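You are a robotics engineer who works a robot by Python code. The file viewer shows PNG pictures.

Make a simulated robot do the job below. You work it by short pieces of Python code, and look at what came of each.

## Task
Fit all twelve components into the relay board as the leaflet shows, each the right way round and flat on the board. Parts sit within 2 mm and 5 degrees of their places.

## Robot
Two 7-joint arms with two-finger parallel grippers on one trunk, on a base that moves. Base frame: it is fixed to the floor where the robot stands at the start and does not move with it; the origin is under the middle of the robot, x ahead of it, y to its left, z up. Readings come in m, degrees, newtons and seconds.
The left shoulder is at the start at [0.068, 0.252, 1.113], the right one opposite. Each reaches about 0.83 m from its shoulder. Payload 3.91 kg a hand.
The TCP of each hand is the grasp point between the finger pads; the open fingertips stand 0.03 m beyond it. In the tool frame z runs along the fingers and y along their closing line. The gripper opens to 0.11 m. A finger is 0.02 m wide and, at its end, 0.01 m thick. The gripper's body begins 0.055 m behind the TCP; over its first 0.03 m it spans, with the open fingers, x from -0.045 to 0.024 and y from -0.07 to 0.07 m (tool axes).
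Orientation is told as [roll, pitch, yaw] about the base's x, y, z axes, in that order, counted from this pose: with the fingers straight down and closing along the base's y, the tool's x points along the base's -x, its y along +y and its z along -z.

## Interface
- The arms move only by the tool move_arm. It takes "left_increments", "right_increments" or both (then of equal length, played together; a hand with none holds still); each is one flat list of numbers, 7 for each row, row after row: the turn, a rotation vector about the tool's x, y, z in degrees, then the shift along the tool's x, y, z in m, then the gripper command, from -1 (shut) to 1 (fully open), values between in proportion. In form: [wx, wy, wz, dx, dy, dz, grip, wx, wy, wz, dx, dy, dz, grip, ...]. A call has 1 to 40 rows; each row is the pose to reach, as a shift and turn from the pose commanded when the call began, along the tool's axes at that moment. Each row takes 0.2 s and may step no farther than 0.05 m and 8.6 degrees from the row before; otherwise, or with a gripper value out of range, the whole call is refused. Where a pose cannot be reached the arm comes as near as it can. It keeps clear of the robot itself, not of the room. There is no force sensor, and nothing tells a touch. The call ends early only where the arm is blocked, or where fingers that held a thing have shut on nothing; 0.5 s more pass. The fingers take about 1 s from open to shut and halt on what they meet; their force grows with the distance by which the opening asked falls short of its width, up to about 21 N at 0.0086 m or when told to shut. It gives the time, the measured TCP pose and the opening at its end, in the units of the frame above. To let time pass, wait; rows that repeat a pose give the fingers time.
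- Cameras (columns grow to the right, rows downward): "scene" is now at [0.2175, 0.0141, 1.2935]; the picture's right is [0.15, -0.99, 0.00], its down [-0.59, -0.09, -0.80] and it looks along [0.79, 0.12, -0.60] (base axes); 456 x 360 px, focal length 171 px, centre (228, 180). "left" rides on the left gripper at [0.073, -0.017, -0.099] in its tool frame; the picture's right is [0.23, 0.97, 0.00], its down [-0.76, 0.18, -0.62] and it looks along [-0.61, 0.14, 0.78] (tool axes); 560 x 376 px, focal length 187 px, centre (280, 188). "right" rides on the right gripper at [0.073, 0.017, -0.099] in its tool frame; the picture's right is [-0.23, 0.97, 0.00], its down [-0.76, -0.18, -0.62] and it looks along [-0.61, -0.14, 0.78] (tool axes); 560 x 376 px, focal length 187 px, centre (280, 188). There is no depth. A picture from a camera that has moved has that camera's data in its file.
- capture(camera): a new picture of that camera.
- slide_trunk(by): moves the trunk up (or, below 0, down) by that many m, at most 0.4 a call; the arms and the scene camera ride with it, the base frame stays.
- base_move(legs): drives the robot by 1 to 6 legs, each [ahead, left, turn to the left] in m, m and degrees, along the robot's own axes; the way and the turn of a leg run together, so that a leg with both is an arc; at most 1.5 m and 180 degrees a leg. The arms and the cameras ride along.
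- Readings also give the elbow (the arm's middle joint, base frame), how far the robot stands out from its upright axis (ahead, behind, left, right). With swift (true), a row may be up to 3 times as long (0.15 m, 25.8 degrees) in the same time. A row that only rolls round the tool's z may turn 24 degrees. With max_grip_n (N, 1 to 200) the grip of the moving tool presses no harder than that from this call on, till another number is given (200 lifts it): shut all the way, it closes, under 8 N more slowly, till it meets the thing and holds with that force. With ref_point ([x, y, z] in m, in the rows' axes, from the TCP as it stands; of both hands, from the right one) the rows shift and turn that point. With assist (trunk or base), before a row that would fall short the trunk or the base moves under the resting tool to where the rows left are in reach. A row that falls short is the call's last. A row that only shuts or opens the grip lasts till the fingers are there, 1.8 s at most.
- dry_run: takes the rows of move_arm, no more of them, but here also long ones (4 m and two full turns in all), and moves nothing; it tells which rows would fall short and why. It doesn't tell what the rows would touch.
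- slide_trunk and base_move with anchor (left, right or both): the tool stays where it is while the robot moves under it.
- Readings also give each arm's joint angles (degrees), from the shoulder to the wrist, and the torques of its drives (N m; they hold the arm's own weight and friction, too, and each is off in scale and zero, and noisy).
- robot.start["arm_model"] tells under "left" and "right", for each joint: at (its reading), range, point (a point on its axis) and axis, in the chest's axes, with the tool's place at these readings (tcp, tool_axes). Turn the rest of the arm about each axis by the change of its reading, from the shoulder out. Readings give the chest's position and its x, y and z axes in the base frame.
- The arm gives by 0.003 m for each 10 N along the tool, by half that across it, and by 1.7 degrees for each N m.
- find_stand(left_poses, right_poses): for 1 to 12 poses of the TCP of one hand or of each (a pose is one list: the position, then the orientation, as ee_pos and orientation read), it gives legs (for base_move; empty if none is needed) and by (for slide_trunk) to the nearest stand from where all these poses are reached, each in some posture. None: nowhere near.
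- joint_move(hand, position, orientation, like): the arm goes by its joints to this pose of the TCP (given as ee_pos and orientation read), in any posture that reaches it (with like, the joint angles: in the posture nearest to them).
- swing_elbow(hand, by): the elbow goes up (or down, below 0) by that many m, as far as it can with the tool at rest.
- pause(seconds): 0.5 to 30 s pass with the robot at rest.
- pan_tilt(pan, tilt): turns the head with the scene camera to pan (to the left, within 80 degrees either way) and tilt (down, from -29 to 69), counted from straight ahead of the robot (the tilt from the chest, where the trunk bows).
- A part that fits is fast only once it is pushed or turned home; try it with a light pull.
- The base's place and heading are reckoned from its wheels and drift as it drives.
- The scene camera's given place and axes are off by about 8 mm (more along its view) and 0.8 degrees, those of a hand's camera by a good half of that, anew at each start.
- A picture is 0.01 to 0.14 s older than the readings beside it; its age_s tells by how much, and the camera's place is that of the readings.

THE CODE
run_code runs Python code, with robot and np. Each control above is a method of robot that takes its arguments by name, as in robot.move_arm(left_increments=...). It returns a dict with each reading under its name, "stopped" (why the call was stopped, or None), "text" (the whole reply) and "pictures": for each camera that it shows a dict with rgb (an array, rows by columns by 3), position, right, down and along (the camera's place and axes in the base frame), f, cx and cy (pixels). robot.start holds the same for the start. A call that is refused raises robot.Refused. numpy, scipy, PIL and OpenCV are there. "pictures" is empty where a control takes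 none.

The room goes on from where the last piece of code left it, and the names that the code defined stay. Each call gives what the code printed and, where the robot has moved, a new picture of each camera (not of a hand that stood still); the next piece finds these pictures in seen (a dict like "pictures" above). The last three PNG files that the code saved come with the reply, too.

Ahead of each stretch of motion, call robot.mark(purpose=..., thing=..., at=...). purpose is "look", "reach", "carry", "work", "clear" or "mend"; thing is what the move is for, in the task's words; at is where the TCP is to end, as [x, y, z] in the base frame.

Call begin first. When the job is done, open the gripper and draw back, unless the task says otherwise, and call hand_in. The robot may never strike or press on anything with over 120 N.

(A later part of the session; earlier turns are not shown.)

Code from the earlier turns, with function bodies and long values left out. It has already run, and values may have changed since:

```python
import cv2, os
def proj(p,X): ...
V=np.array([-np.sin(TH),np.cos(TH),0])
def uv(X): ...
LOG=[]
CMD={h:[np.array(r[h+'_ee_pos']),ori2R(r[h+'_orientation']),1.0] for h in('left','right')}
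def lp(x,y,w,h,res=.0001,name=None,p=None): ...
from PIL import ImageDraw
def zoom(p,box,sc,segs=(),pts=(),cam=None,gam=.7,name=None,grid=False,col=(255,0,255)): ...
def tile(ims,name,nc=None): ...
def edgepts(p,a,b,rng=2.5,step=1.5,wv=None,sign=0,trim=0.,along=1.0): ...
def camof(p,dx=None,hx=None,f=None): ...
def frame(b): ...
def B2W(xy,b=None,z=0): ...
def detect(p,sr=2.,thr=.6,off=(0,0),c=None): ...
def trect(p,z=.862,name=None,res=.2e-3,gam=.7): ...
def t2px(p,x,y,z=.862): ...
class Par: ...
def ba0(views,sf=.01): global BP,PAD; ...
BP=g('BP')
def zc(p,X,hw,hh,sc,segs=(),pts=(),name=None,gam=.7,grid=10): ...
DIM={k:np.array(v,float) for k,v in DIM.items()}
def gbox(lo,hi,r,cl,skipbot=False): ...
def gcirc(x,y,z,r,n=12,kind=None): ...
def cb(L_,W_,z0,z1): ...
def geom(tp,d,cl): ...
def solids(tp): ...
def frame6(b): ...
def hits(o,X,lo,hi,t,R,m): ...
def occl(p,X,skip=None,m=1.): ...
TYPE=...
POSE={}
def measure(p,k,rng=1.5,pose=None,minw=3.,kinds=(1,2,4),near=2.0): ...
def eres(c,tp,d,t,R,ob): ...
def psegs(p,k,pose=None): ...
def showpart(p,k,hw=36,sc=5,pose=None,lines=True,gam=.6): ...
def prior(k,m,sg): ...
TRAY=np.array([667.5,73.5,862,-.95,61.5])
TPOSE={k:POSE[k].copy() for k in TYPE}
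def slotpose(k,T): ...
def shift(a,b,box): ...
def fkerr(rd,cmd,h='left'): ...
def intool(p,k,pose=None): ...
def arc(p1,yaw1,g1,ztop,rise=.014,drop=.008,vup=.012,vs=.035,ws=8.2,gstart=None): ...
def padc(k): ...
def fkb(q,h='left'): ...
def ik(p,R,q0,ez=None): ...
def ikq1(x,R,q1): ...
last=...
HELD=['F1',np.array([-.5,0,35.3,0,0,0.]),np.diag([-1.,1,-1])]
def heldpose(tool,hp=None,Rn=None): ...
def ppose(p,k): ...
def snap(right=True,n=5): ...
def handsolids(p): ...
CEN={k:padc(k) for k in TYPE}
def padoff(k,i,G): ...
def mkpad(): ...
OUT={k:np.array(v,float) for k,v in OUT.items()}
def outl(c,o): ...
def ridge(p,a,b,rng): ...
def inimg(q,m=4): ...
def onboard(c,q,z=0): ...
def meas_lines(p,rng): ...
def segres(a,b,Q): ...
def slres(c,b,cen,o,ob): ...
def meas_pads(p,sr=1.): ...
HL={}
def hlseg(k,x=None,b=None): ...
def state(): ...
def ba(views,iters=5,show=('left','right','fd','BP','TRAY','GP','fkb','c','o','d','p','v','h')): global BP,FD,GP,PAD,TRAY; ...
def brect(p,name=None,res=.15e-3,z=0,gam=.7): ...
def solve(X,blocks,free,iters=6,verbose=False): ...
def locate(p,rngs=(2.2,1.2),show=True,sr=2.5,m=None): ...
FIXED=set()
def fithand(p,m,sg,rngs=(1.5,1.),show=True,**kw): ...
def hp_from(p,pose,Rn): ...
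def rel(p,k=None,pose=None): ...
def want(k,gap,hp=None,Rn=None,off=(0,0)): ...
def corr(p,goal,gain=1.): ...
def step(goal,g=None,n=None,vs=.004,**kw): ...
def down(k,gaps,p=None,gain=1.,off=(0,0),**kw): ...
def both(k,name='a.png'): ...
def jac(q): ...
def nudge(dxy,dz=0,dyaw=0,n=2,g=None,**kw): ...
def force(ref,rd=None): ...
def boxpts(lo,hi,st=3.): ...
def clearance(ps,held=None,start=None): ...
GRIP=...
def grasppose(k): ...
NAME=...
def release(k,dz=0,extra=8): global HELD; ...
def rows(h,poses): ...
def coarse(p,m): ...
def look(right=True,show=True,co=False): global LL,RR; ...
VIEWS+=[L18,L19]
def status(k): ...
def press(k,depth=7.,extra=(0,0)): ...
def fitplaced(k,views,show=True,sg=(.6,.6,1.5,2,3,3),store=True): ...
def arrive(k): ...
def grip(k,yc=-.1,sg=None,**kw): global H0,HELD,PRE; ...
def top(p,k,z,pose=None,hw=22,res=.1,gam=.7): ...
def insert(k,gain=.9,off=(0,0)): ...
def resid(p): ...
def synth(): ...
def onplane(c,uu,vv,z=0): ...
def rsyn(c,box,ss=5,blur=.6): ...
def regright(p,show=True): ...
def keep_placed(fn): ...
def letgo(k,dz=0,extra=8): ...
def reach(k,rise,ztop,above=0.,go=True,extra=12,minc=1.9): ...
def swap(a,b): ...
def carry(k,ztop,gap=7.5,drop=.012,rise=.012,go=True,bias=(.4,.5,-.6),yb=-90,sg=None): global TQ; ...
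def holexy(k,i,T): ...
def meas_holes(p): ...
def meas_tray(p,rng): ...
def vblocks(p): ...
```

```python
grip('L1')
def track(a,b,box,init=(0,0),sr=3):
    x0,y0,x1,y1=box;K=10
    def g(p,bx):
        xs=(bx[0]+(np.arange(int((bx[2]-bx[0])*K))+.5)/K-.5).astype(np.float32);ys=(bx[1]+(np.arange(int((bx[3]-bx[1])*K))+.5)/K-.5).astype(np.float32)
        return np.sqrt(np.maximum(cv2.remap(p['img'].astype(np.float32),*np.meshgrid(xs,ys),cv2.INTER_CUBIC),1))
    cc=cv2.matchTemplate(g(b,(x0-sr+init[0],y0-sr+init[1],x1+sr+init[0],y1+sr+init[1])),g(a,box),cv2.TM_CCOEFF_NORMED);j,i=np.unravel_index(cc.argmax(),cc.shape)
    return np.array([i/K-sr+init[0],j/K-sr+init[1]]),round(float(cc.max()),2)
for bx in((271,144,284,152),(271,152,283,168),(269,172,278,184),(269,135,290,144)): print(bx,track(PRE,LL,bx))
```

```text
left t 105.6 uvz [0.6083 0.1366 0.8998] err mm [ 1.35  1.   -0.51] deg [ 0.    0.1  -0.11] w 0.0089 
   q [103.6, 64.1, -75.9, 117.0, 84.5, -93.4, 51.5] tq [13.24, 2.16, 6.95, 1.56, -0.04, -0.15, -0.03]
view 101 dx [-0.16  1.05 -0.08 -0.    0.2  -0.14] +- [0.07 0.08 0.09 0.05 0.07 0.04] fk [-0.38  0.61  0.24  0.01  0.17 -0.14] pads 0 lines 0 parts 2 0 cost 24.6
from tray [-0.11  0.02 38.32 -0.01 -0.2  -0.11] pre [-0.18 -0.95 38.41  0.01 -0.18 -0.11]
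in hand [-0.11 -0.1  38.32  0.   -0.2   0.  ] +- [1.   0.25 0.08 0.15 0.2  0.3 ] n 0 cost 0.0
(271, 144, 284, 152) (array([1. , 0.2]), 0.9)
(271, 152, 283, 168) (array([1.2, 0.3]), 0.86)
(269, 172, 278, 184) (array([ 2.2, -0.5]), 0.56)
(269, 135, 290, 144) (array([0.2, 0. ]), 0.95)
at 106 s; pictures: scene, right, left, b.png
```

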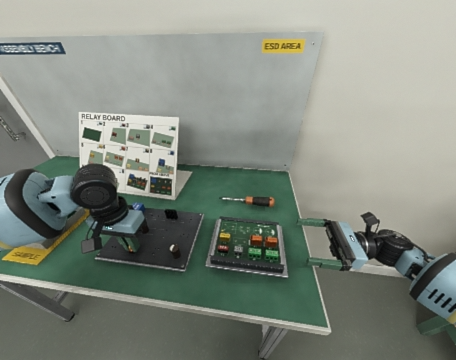

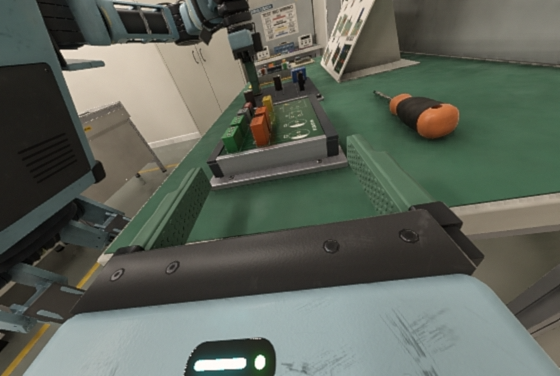

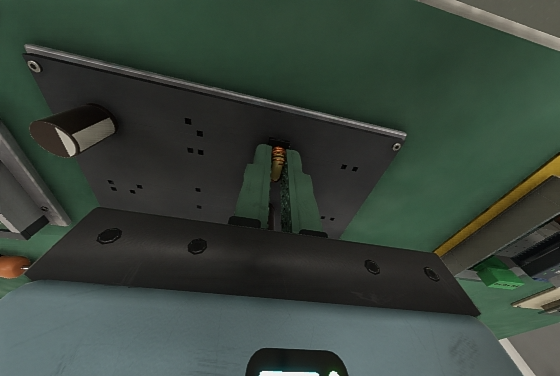

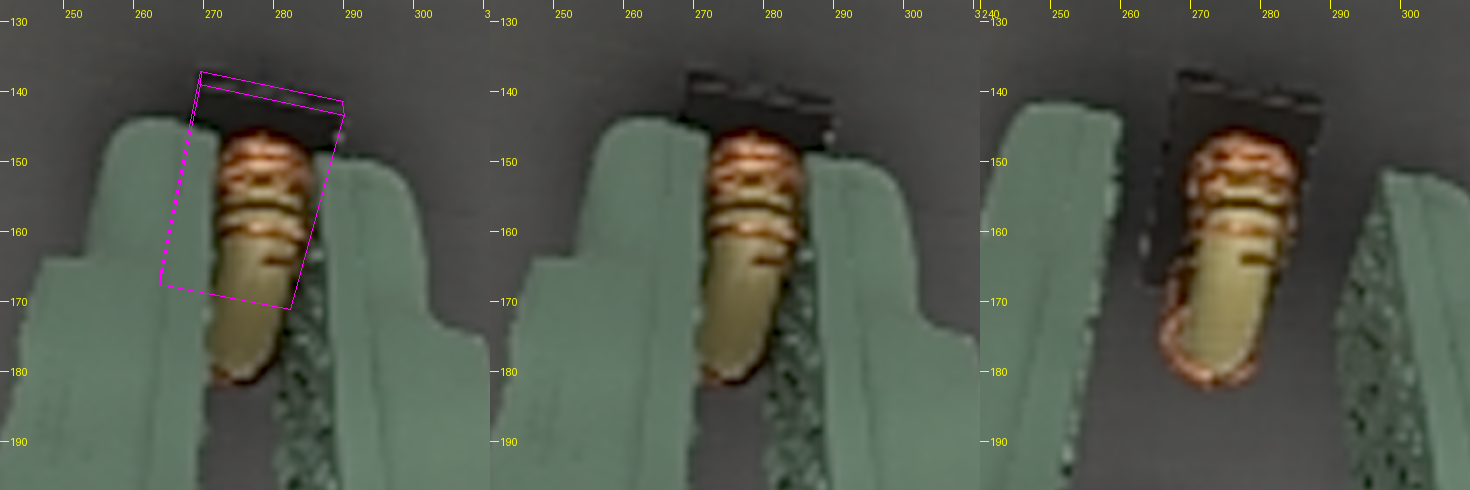

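```python
HELD[1][:3]=[-.15,-.15,38.35];G1=LL
carry('L1',.96,drop=.012,bias=(0,-.3,-.3),sg=[.1,.1,.05,.1,.1,.2])
for bx in((272,147,284,153),(272,152,283,168)): print(bx,track(G1,LL,bx))
```

```text
clearance [('rail', 16.6), ('C1', 18.6), ('K1', 22.2), ('C3', 23.2)]
15 every row is in reach
left t 109.0 uvz [ 0.6959 -0.1646  0.9252] err mm [-1.4   0.93 -0.19] deg [-0.2   0.2   0.18] w 0.0089 
   q [112.9, 11.2, -81.3, 79.9, 83.2, -96.5, -22.2] tq [19.2, -0.25, 6.62, 2.33, -0.19, -0.04, 0.03]
view 102 dx [-0.81 -0.22 -1.19 -0.23  0.32  0.12] +- [0.05 0.05 0.06 0.07 0.06 0.02] fk [-2.32  0.45 -0.12 -0.16  0.26  0.17] pads 5 lines 3 parts 0 6 cost 59.4
   REL [ 0.09 -1.02  6.61 -0.32 -0.23  0.12]
in hand [-0.15 -0.15 38.35  0.   -0.2   0.  ] +- [0.1  0.1  0.05 0.1  0.1  0.2 ] n 0 cost 0.0
   REL [ 0.09 -1.02  6.61 -0.32 -0.23  0.12]
(272, 147, 284, 153) (array([ 0.3, -0.1]), 0.61)
(272, 152, 283, 168) (array([-0.3,  0. ]), 0.73)
at 109 s; pictures: scene, right, left, a.png
```

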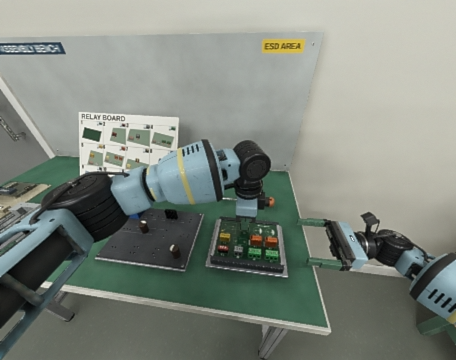

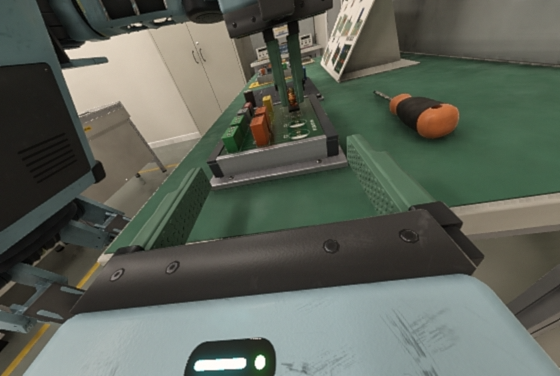

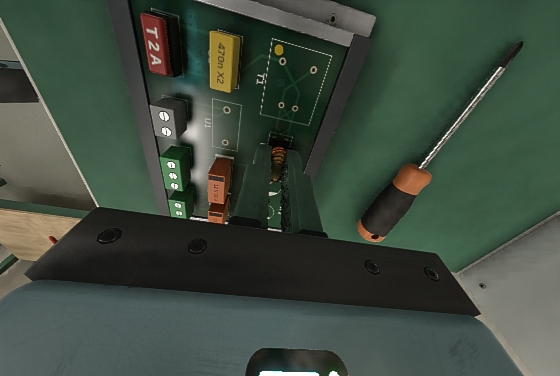

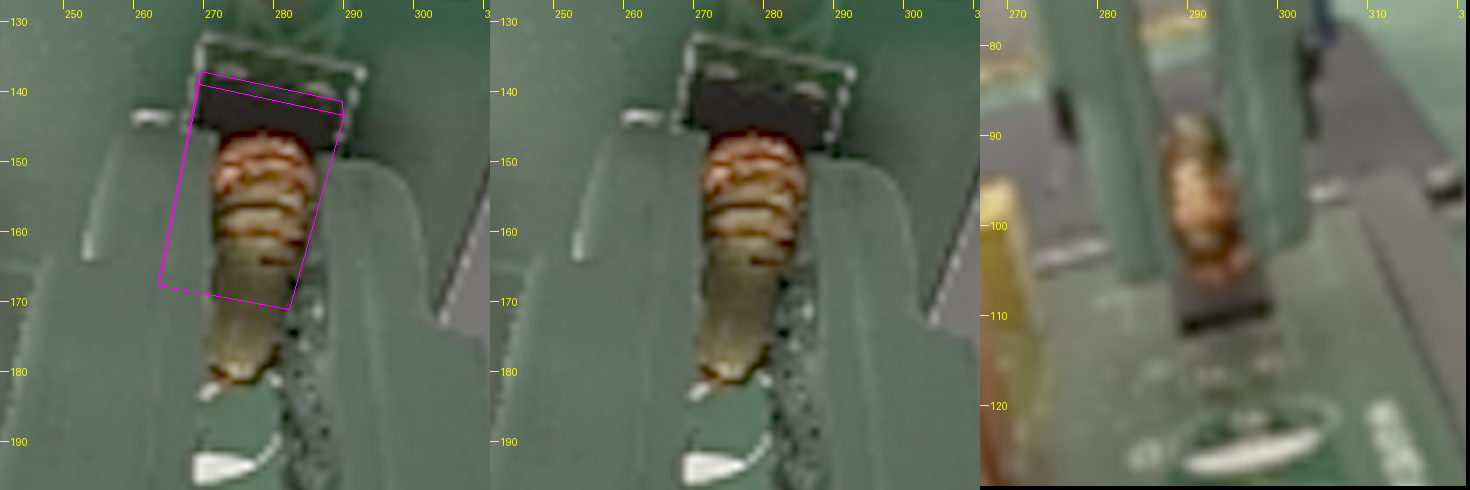

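```python
if insert('L1',gain=.85):
    press('L1',5)
    if rel(LL)[2]<.7: letgo('L1',4.3,extra=11)
```

```text
left t 110.2 uvz [ 0.6986 -0.1655  0.9198] err mm [ 0.67  0.13 -1.5 ] deg [0.2  0.07 0.28] w 0.0089 
   q [112.7, 10.8, -81.8, 79.5, 82.4, -96.3, -22.2] tq [19.94, -1.18, 7.11, 1.83, -0.13, -0.13, -0.02]
view 104 dx [-0.5  -0.99 -1.91  0.16  0.16  0.28] +- [0.05 0.05 0.06 0.07 0.06 0.02] fk [-1.09 -0.62 -1.04  0.24  0.1   0.29] pads 5 lines 2 parts 0 6 cost 59.9
   REL [0.56 0.27 1.8  0.1  0.36 0.18]
   force [ 0.3 -0.1 -1.6]
left t 110.9 uvz [ 0.6981 -0.166   0.9178] err mm [ 0.4  -0.92  3.3 ] deg [-0.   -0.03  0.38] w 0.0089 
   q [112.4, 10.8, -81.8, 79.5, 82.1, -96.0, -22.2] tq [16.53, -0.37, 5.48, 1.75, -0.12, 0.08, -0.04]
view 106 dx [-0.39 -1.48  2.8  -0.01  0.    0.31] +- [0.05 0.05 0.06 0.06 0.06 0.02] fk [-1.07 -1.49  3.48  0.05 -0.01  0.35] pads 5 lines 2 parts 0 6 cost 58.9
   REL [ 0.61  0.23 -0.29  0.27  0.18  0.21]
   force [-0.2  0.6  4.8]
left t 111.8 uvz [ 0.6981 -0.1648  0.9186] err mm [ 0.38  0.22 -0.2 ] deg [ 0.1   0.07 -0.12] w 0.0199 
   q [112.5, 10.8, -81.7, 79.6, 82.3, -96.2, -22.7] tq [20.15, -0.98, 7.0, 2.05, -0.08, -0.16, 0.01]
view 108 dx [-0.33 -1.39 -0.5   0.03  0.15 -0.18] +- [0.05 0.04 0.05 0.06 0.06 0.02] fk [-0.78 -1.46  0.21  0.11  0.12 -0.2 ] pads 6 lines 2 parts 0 5 cost 61.6
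right 109 [ 1.66  0.71 -2.67  0.33  0.58  0.22] fk [ 0.4  -0.91 -0.14 -0.06  0.05  0.  ] cost 676 894
L1 placed [ 0.36 -0.01  0.62 -0.   -0.    0.86] +- [0.3  0.24 0.22 0.05 0.05 1.42]
L1 placed [ 0.45  0.09  0.   -0.   -0.    0.96] +- [0.42 0.21 0.02 0.05 0.05 1.35]
at 112 s; pictures: scene, left, a.png, b.png
```

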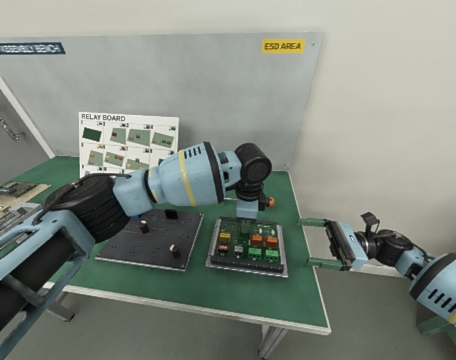

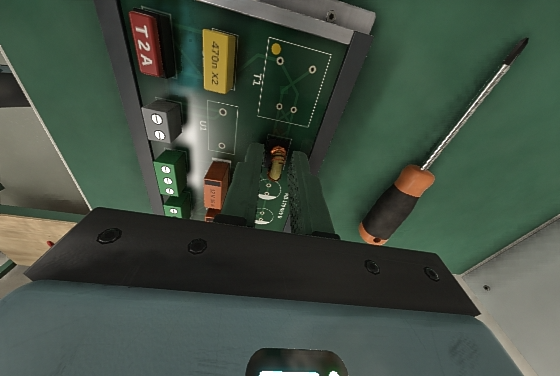

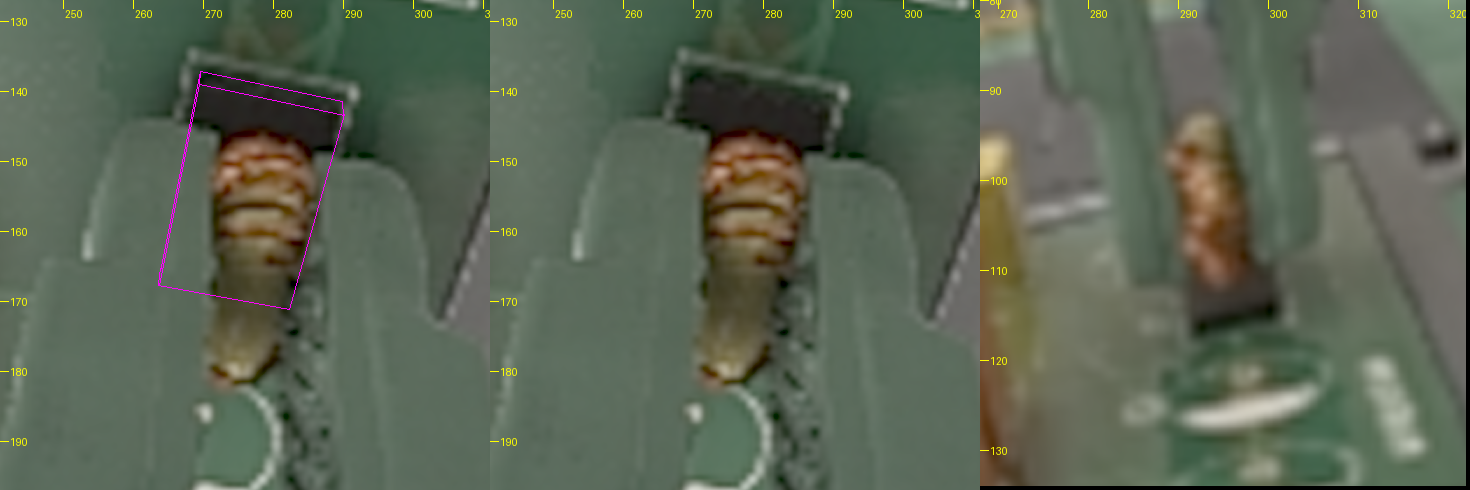

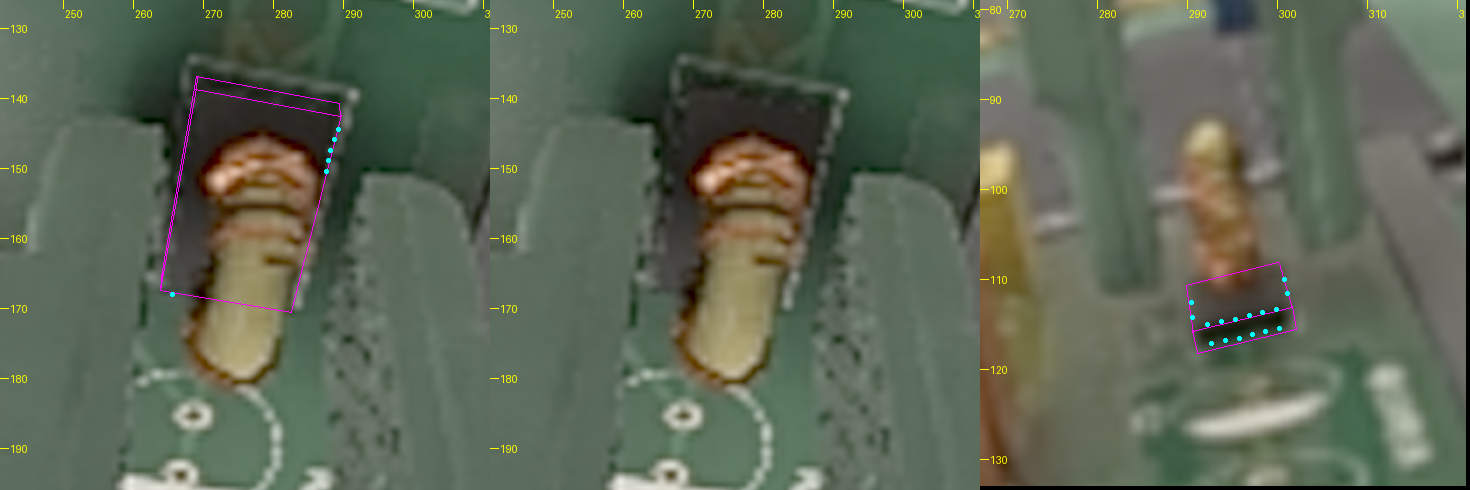

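```python
FIXED.discard('L1');POSE['L1']=np.r_[uv(B2W(CEN['L1']+[.3,.1]))*1e3,BP[3]]
def press(k,depth=5.,extra=(0,0)):
    robot.mark(purpose='work',thing=NAME[k],at=[float(x) for x in want(k,0)[0]])
    e=rel(LL);dz=(want(k,-depth)[0][2]-CMD['left'][0][2])*1e3;nudge(-e[:2]+extra,dz,0,n=3);status(k)
BIAS=np.array([-.2,.7,-.3])
if reach('T1',.024,.958): arrive('T1')
```

```text
clearance [('L1', 3.4), ('T1', 4.9), ('rail', 10.1), ('K1', 17.7)]
16 every row is in reach
left t 115.5 uvz [0.7318 0.1965 0.9046] err mm [0.11 0.64 0.35] deg [ 0.    0.1  -0.11] w 0.0451 
   q [108.1, 53.0, -76.9, 83.0, 83.2, -93.8, 28.6] tq [17.2, 2.05, 7.07, 2.1, -0.17, -0.02, -0.03]
view 110 dx [-1.    0.58  0.31  0.08  0.19 -0.19] +- [0.05 0.04 0.09 0.04 0.05 0.02] fk [-1.32  0.26  0.98  0.01  0.15 -0.15] pads 0 lines 0 parts 3 0 cost 62.4
part in tool [-0.94  0.07 42.61]
at 115 s; pictures: scene, right, left, c.png
```

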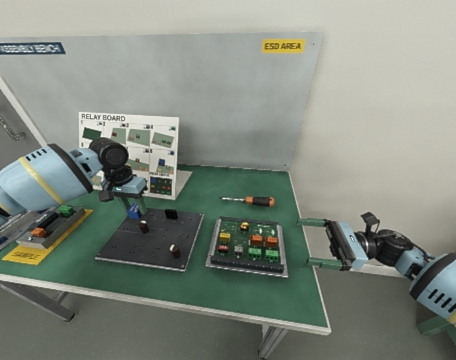

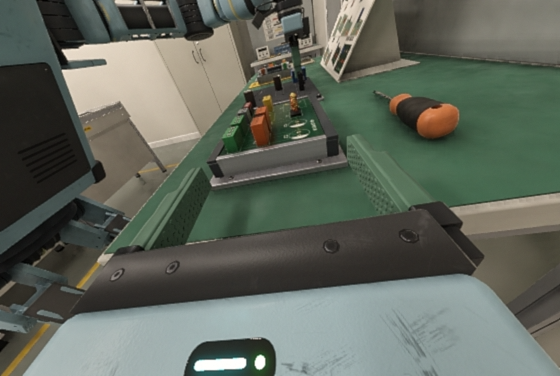

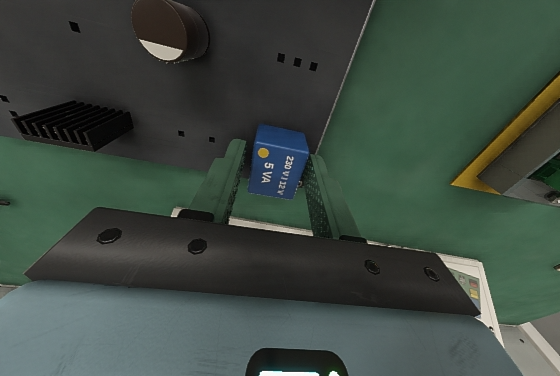

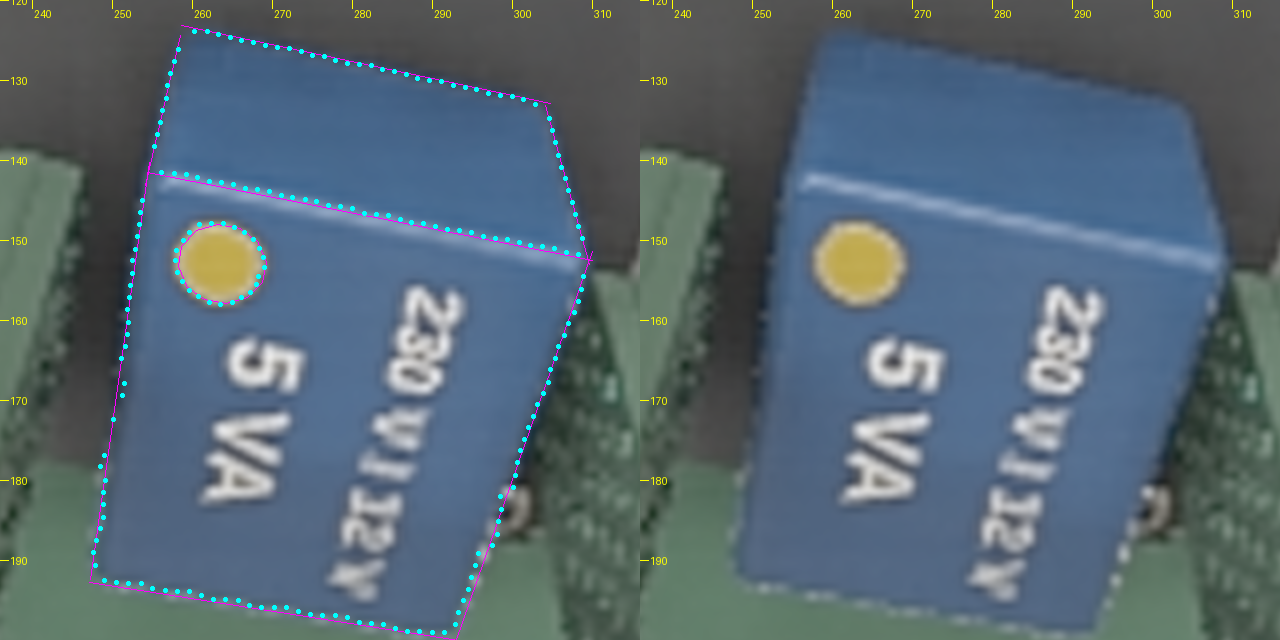

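```python
keep_placed(lambda:ba(VIEWS,3,('left','BP','TRAY')));print(DIM['tr'],DIM['hs'],TPOSE['T1']-slotpose('T1',TRAY),TPOSE['U1']-slotpose('U1',TRAY))
grip('T1');print(track(PRE,LL,(258,146,295,190)));G1=LL
if abs(last['left_width']-.034)<.0015:
    carry('T1',.962,drop=.02,bias=(-.2,-.3,-.6),gap=8);print(track(G1,LL,(258,146,295,190)))
```

```text
cost 1900.3353415132312
left [-4.    3.43  6.35 -0.32  0.08  0.39] +- [0.13 0.12 0.37 0.03 0.03 0.06] 
BP [ 656.   -173.97  879.27   -0.96] +- [0.69 0.69 0.77 0.04] 
TRAY [667.11  73.72 861.88  -0.97  61.97] +- [0.69 0.69 0.77 0.04 0.03] 
[ 41.5848  34.8273  31.6491   1.4304 -14.1991 -10.7937   3.3243] [34.5278 11.7921 37.5982  0.1876] [-0.0381  0.0053  0.109   0.2773] [-2.9715  0.0089  0.0145 -0.1097]
left t 116.0 uvz [0.7319 0.1967 0.9043] err mm [0.16 0.75 0.05] deg [ 0.    0.1  -0.11] w 0.0344 
   q [108.0, 53.0, -76.9, 83.0, 83.2, -93.7, 28.5] tq [17.16, 1.36, 7.25, 1.77, -0.04, -0.08, 0.0]
view 111 dx [-1.45  0.7   0.11 -0.02  0.18 -0.22] +- [0.05 0.05 0.11 0.05 0.05 0.02] fk [-1.34  0.24  0.45 -0.03  0.15 -0.19] pads 0 lines 0 parts 2 0 cost 31.7
from tray [-1.   -0.03 42.37 -0.02 -0.17 -0.52] pre [-1.02  0.11 42.9   0.05 -0.19 -0.5 ]
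in hand [-0.96 -0.29 42.47 -0.08 -0.34 -0.08] +- [0.07 0.08 0.07 0.13 0.12 0.17] n 157 cost 37.7
(array([-0.4,  0.1]), 0.98)
clearance [('rail', 6.1), ('C1', 9.0), ('L1', 14.1), ('U1', 14.5)]
16 every row is in reach
left t 119.7 uvz [ 0.6998 -0.1177  0.9302] err mm [ 1.54  0.18 -0.15] deg [-0.15 -0.08  0.04] w 0.0344 
   q [112.9, 18.5, -80.8, 85.4, 83.8, -97.1, -24.1] tq [20.19, -0.27, 7.71, 1.84, -0.05, -0.17, -0.08]
view 112 dx [-0.22 -0.3  -0.22 -0.09 -0.05  0.07] +- [0.12 0.11 0.31 0.09 0.09 0.06] fk [-0.23  0.19 -0.05 -0.1  -0.05  0.09] pads 0 lines 2 parts 0 3 cost 13.2
   REL [ 0.07  0.02  8.38  0.06 -0.09  0.07]
in hand [-1.05 -0.22 42.37 -0.06 -0.43 -0.28] +- [0.06 0.09 0.07 0.13 0.12 0.17] n 153 cost 34.4
   REL [ 0.16  0.09  8.48  0.04 -0.18  0.27]
(array([0., 0.]), 0.92)
at 120 s; pictures: scene, right, left, b.png, a.png
```

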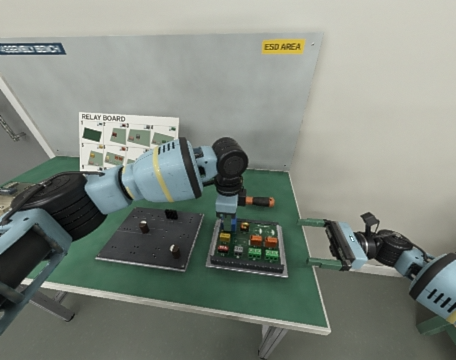

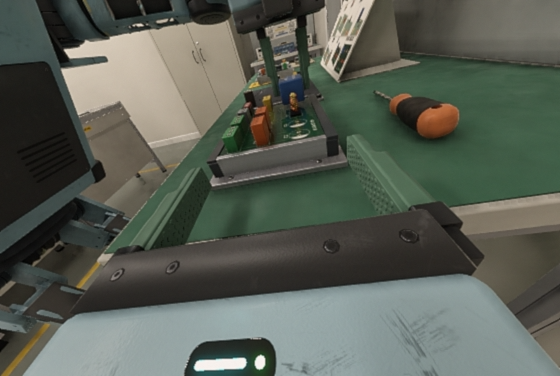

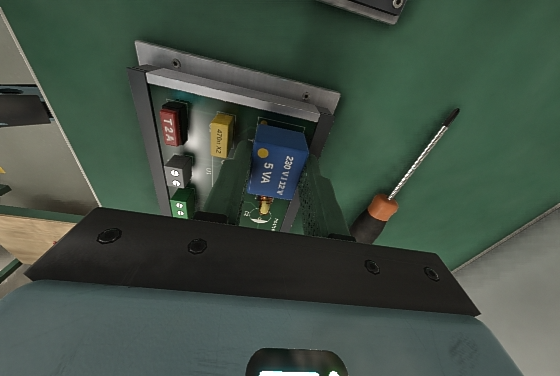

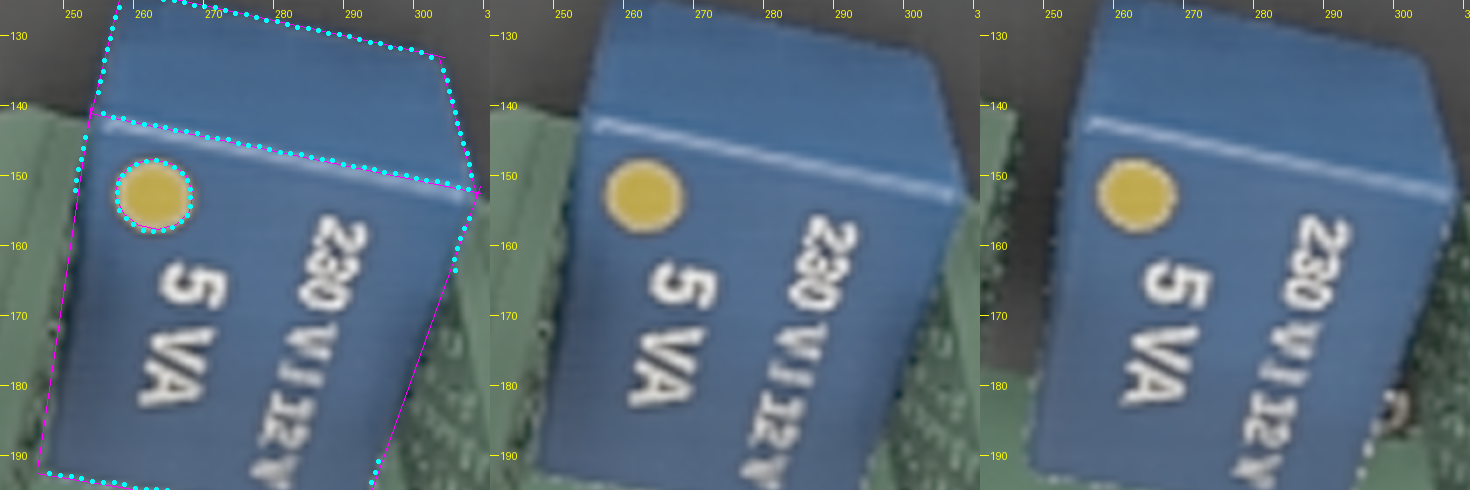

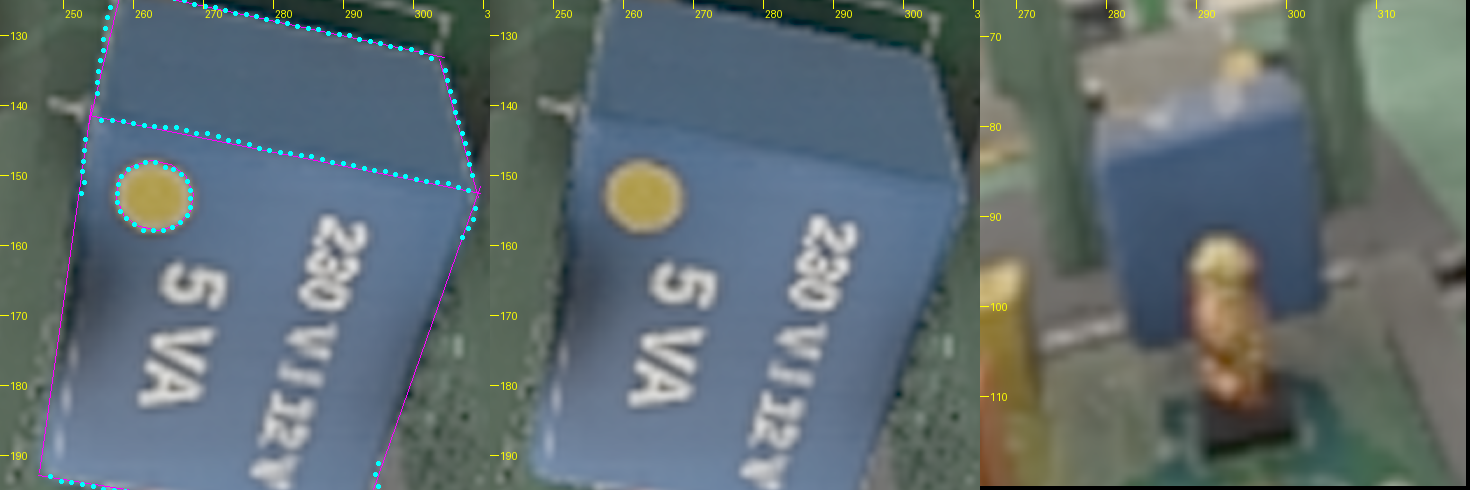

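```python
HLD=dict(Li=(1,-50,63,0),Lo=(1,-50,63,0),Ri=(1,-50,63,0),Ro=(1,-50,63,0),Fi=(0,-80,84,0),Fo=(0,-87,89,0),Bo=(0,-87,89,0),PL=(1,-70,80,0))
HL.update(Li=np.array([-84.2,2.]),Ri=np.array([86.3,2.]),Fi=np.array([-53.2,2.5]),Fo=np.array([-63.8,2.5]),Bo=np.array([77.3,2.5]),PL=np.array([-103.,-21.]));HL0={k:v.copy() for k,v in HL.items()}
def meas_he(p,rng=1.5):
    c=camof(p);p['HE']={}
    for k in HL:
        A,B=hlseg(k);f=np.linspace(0,1,40)[:,None];X=A+(B-A)*f;ok=((X-c['position'])@c['along']>.03)&inimg(proj(c,X),5)
        if ok.sum()<4: continue
        A,B=X[ok][0],X[ok][-1];q,w=edgepts(p,proj(c,A),proj(c,B),rng=rng,step=2.5,along=2.)
        if len(q)<5: continue
        X,_=onboard(c,q,HL[k][1]);ok=(w>4)&~occl(p,X,None,2.5)
        if ok.sum()>5: p['HE'][k]=q[ok]
BV=[p for p in VIEWS if p['cam']=='left' and uv(p['cmd']['left'][0])[1]<-.1 and p['cmd']['left'][1][:,0]@V>.9]
for p in BV: meas_he(p,2.)
def hefit(views):
    X=state();Bk=[prior(('h',k),HL0[k],[2,1]) for k in HL]
    for p in views: X['v',p['id']]=p['dx'];Bk+=vblocks(p)
    solve(X,Bk,[('h',k) for k in HL])
    for k in HL: HL[k]=X['h',k]
hefit(BV)
for p in BV: meas_he(p,1.2)
hefit(BV);print(HL)
def heres(p): print(p['id'],{k:(round(float(np.median(e)),2),round(float(e.std()),2)) for k,q in p['HE'].items() for e in[segres(*[proj(camof(p),x) for x in hlseg(k)],q)]})
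for p in BV: heres(p)
meas_he(LL);heres(LL);locate(LL,(1.1,),m=LL['fk']);heres(LL);print(rel(LL).round(2))
c=camof(LL);zoom(LL,(140,60,350,230),7,[(B2W(a),B2W(b)) for k in('T1','U1','C1','F1') for a,b in zip(*outl(CEN[k],OUT[TYPE[k]]))],[x for q in LL['HE'].values() for x in q],cam=c,name='a.png')
```

```text
{'Li': array([-84.058 ,  -0.2839]), 'Ri': array([86.22  ,  2.2036]), 'Fi': array([-54.0861,   1.5925]), 'Fo': array([-65.2595,   0.6672]), 'Bo': array([79.0348,  1.3645]), 'PL': array([-103.2237,  -23.345 ])}
12 {'Li': (0.55, 0.1), 'Fi': (0.18, 0.03), 'Fo': (-0.01, 0.1), 'Bo': (0.24, 0.32), 'PL': (0.05, 0.29)}
33 {'Li': (0.08, 0.09), 'Fo': (0.47, 0.14), 'Bo': (0.45, 0.11), 'PL': (-0.57, 0.25)}
46 {'Li': (-1.24, 0.08), 'Fi': (0.08, 0.33), 'Fo': (0.24, 0.36), 'Bo': (0.39, 0.14), 'PL': (0.02, 0.6)}
50 {'Li': (0.06, 0.28), 'Ri': (-0.1, 0.05), 'Fi': (0.12, 0.32), 'Fo': (0.25, 0.3), 'Bo': (0.36, 0.14)}
56 {'Li': (0.13, 0.46), 'Fi': (-0.3, 0.21), 'Fo': (-0.36, 0.36), 'Bo': (-0.12, 0.14)}
60 {'Ri': (0.01, 0.09), 'Fi': (-0.03, 0.19), 'Fo': (-0.13, 0.4), 'Bo': (-0.09, 0.19)}
37 {'Li': (-1.18, 0.11), 'Fi': (0.34, 0.1), 'Fo': (0.39, 0.19), 'Bo': (0.43, 0.2), 'PL': (0.12, 0.04)}
41 {'Li': (-1.21, 0.12), 'Fi': (0.04, 0.13), 'Fo': (0.18, 0.3), 'Bo': (0.29, 0.16), 'PL': (-0.02, 0.04)}
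54 {'Li': (0.11, 0.39), 'Fi': (-0.33, 0.23), 'Fo': (-0.35, 0.28), 'Bo': (-0.12, 0.15)}
62 {'Ri': (-0.05, 0.09), 'Fi': (0.01, 0.14), 'Fo': (-0.1, 0.4), 'Bo': (-0.08, 0.21)}
64 {'Ri': (-0.07, 0.06), 'Fi': (-0.04, 0.19), 'Fo': (-0.14, 0.45), 'Bo': (-0.08, 0.21)}
68 {'Ri': (-0.01, 0.09), 'Fi': (0.09, 0.21), 'Fo': (-0.0, 0.45), 'Bo': (-0.08, 0.24)}
82 {'Fi': (-0.14, 0.17), 'Fo': (-0.51, 0.38), 'Bo': (-0.52, 0.4)}
88 {'Ri': (0.29, 0.11), 'Fi': (-0.2, 0.21), 'Fo': (-0.47, 0.34), 'Bo': (-0.23, 0.41)}
92 {'Ri': (0.63, 0.04), 'Fi': (0.08, 0.1), 'Fo': (-0.16, 0.4), 'Bo': (-0.91, 0.33)}
98 {'Fi': (-0.02, 0.15), 'Fo': (-0.36, 0.43), 'Bo': (-0.94, 0.45)}
102 {'Li': (0.08, 0.23), 'Fi': (-0.09, 0.09), 'Fo': (-0.06, 0.35), 'Bo': (0.03, 0.3), 'PL': (0.18, 0.16)}
108 {'Li': (-0.21, 0.18), 'Fi': (0.19, 0.02), 'Fo': (0.35, 0.4), 'Bo': (0.37, 0.33), 'PL': (-0.17, 0.03)}
112 {'Li': (0.7, 0.09), 'Fi': (0.14, 0.04), 'Fo': (0.19, 0.4), 'Bo': (-0.03, 0.35), 'PL': (0.4, 0.58)}
view 112 dx [-0.23 -0.3  -0.24 -0.07 -0.1  -0.01] +- [0.1  0.08 0.13 0.07 0.07 0.05] fk [-0.23  0.19 -0.05 -0.1  -0.05  0.09] pads 0 lines 2 parts 0 3 cost 33.8
112 {'Li': (0.61, 0.13), 'Fi': (0.04, 0.03), 'Fo': (0.1, 0.38), 'Bo': (-0.09, 0.35), 'PL': (0.27, 0.54)}
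[ 0.14  0.12  8.46  0.08 -0.15  0.2 ]
at 120 s; pictures: a.png
```

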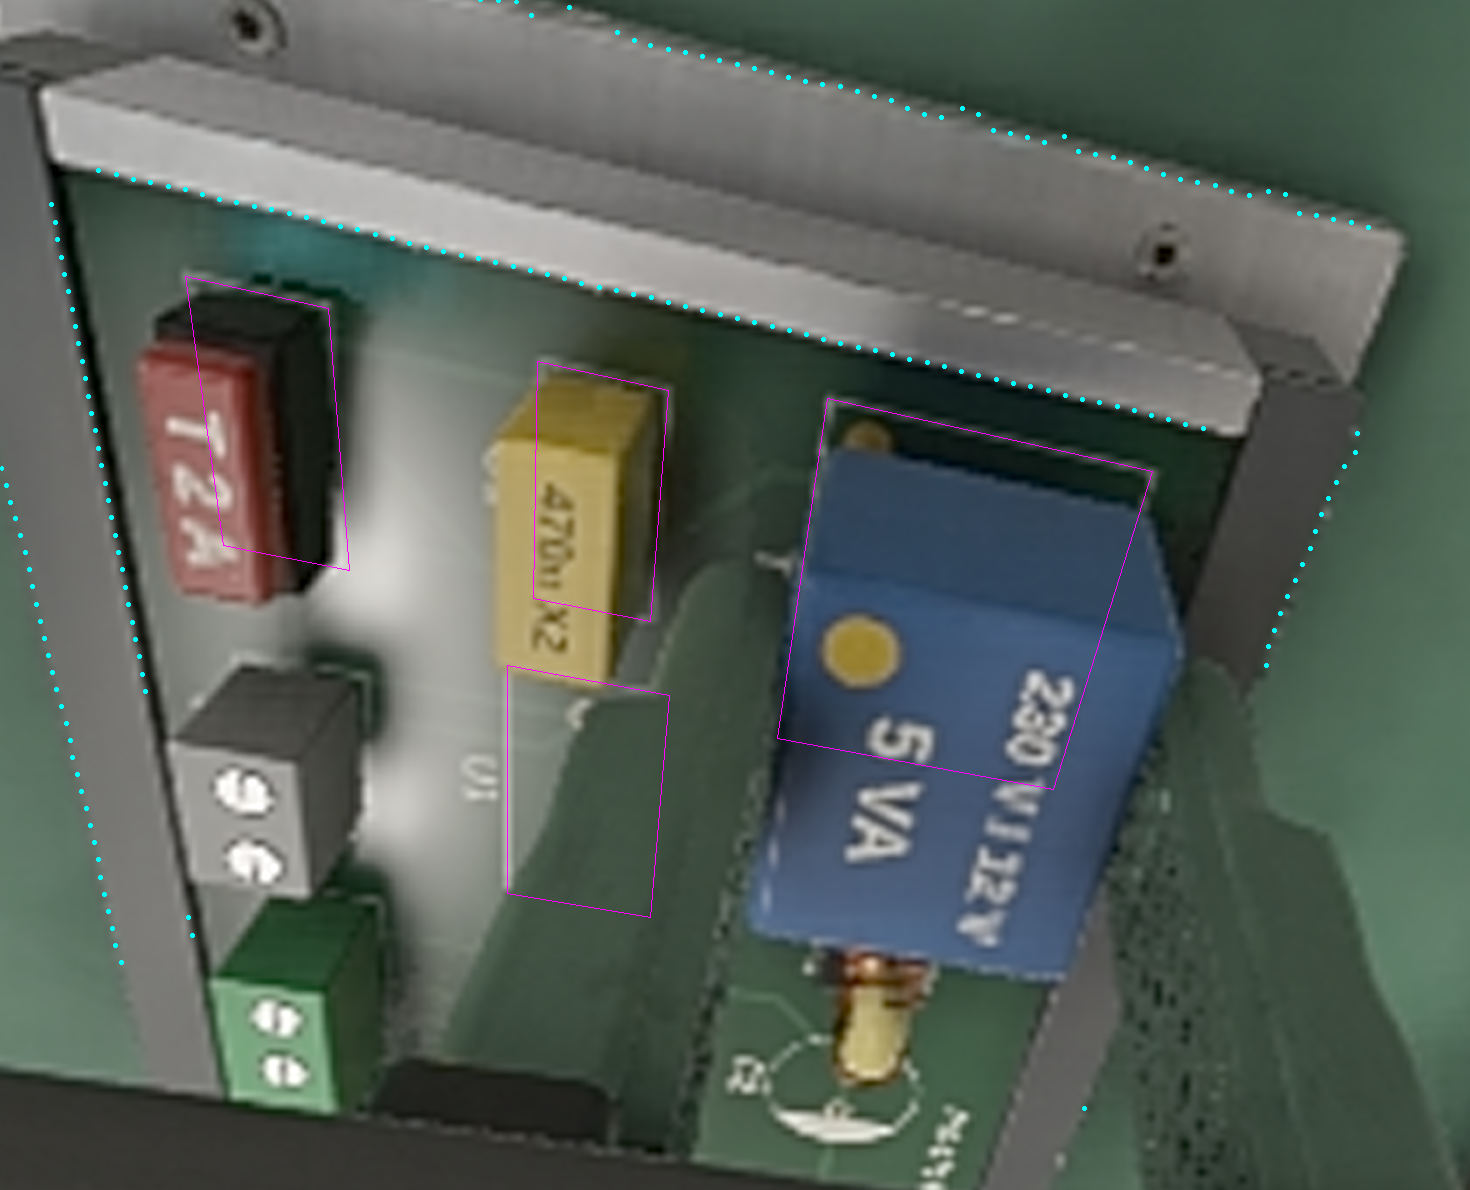

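```python
for p in LOG: p.pop('HE',None)
HL.clear();locate(LL,(1.1,),m=LL['fk'])
LL['held'][1]=np.array([-1.0,-.2,42.5,0,-.25,-.1])
if insert('T1',gain=.9): press('T1',5.5)
```

```text
view 112 dx [-0.23 -0.31 -0.24 -0.09 -0.06  0.07] +- [0.12 0.11 0.31 0.09 0.09 0.06] fk [-0.23  0.19 -0.05 -0.1  -0.05  0.09] pads 0 lines 2 parts 0 3 cost 12.8
left t 120.8 uvz [ 0.6975 -0.1185  0.9234] err mm [-0.61 -0.76 -1.29] deg [-0.13 -0.05  0.12] w 0.0344 
   q [112.4, 18.5, -81.0, 85.5, 83.4, -96.6, -24.1] tq [19.74, -0.13, 7.58, 2.22, -0.11, -0.04, 0.01]
view 114 dx [-0.58 -0.47 -0.33 -0.15 -0.02  0.1 ] +- [0.15 0.27 0.37 0.09 0.09 0.08] fk [-1.15 -0.53 -0.78 -0.14 -0.03  0.14] pads 0 lines 1 parts 0 3 cost 13.8
   REL [ 0.26 -0.39  2.59 -0.03 -0.07  0.04]
   force [-0.3  0.5  0.8]
left t 121.5 uvz [ 0.6997 -0.1187  0.9219] err mm [ 1.13 -1.15  5.63] deg [-0.23 -0.05  0.12] w 0.0344 
   q [112.0, 18.4, -81.0, 85.2, 83.1, -96.4, -24.3] tq [15.04, -1.3, 4.61, 1.47, -0.28, 0.13, -0.04]
view 116 dx [-0.47 -0.29  5.68 -0.22 -0.    0.12] +- [0.16 0.28 0.38 0.09 0.09 0.08] fk [-0.61 -0.3   5.11 -0.22 -0.01  0.15] pads 0 lines 0 parts 0 3 cost 12.2
   REL [-0.14  0.11  0.19 -0.04 -0.14  0.06]
   force [-1.4  1.5 10.8]
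at 122 s; pictures: scene, right, left, a.png
```

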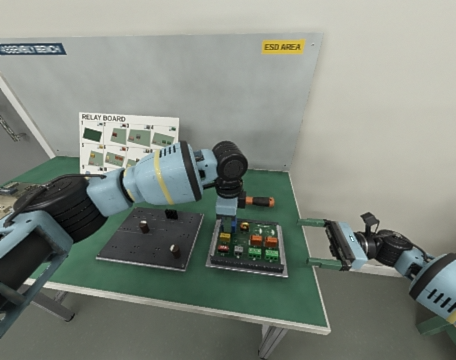

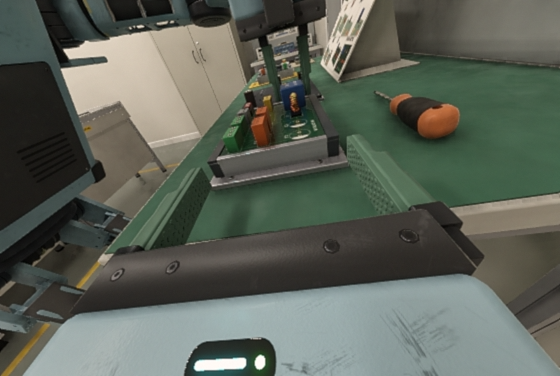

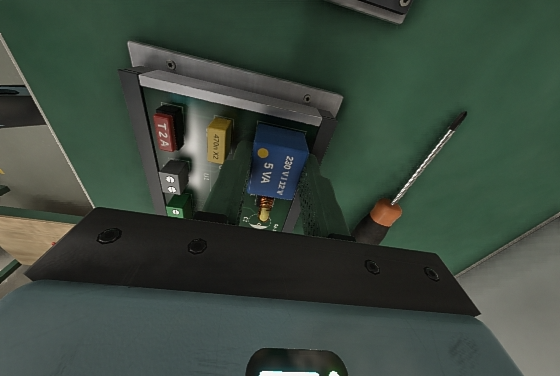

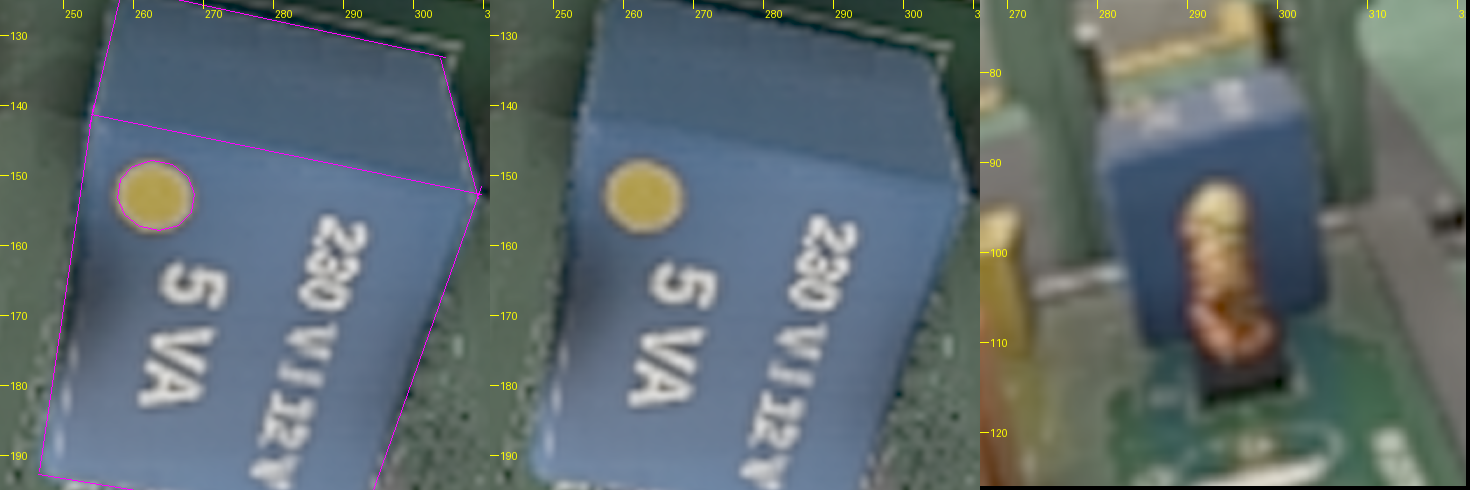

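```python
def letgo(k,dz=0,extra=8):
    release(k,dz,extra);look();fitplaced(k,[LL],sg=(.6,.6,.02,1,.05,.05));FIXED.add(k)
    tile([showpart(LL,k,45,5.5,gam=.5),showpart(LL,k,45,5.5,gam=.5,lines=False),showpart(RR,k,27,9,gam=.6,lines=False)],'b.png')
letgo('T1',4.8,extra=7.5)
sp=frame6(slotpose('U1',TRAY))
def topg(p,z,pose,hw=22,gam=.45):
    im=top(p,None,z,pose,hw=hw,res=.08,gam=gam);d=ImageDraw.Draw(im);T=lambda x,y:((x+hw)/.08,(hw*.7-y)/.08)
    for y in range(-12,13,3): d.line([T(-hw,y),T(-hw+1,y)],fill='yellow');d.text(T(-hw+1.2,y+.4),str(y),fill='yellow');d.point([T(x,y) for x in range(-20,21)],fill='yellow')
    return im
tile([topg(LOG[70],z,sp) for z in(0,20,25,37.6)],'a.png',2)
lp(840,780,110,90,.00004,'c.png');
```

```text
left t 122.4 uvz [ 0.7004 -0.117   0.9208] err mm [ 1.87  0.52 -0.27] deg [-0.23  0.05  0.12] w 0.0417 
   q [112.0, 18.5, -81.0, 85.3, 83.1, -96.4, -24.3] tq [19.11, -0.48, 7.08, 2.35, -0.16, -0.08, 0.03]
view 118 dx [-0.34 -0.25 -0.16 -0.21  0.06  0.14] +- [0.16 0.28 0.38 0.09 0.09 0.08] fk [ 0.64 -0.01 -0.63 -0.22  0.06  0.15] pads 0 lines 0 parts 0 3 cost 10.0
T1 placed [-0.05  0.18  0.01  0.01 -0.02  0.16] +- [0.05 0.06 0.02 0.05 0.05 0.19]
at 122 s; pictures: scene, right, left, b.png, a.png, c.png
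```

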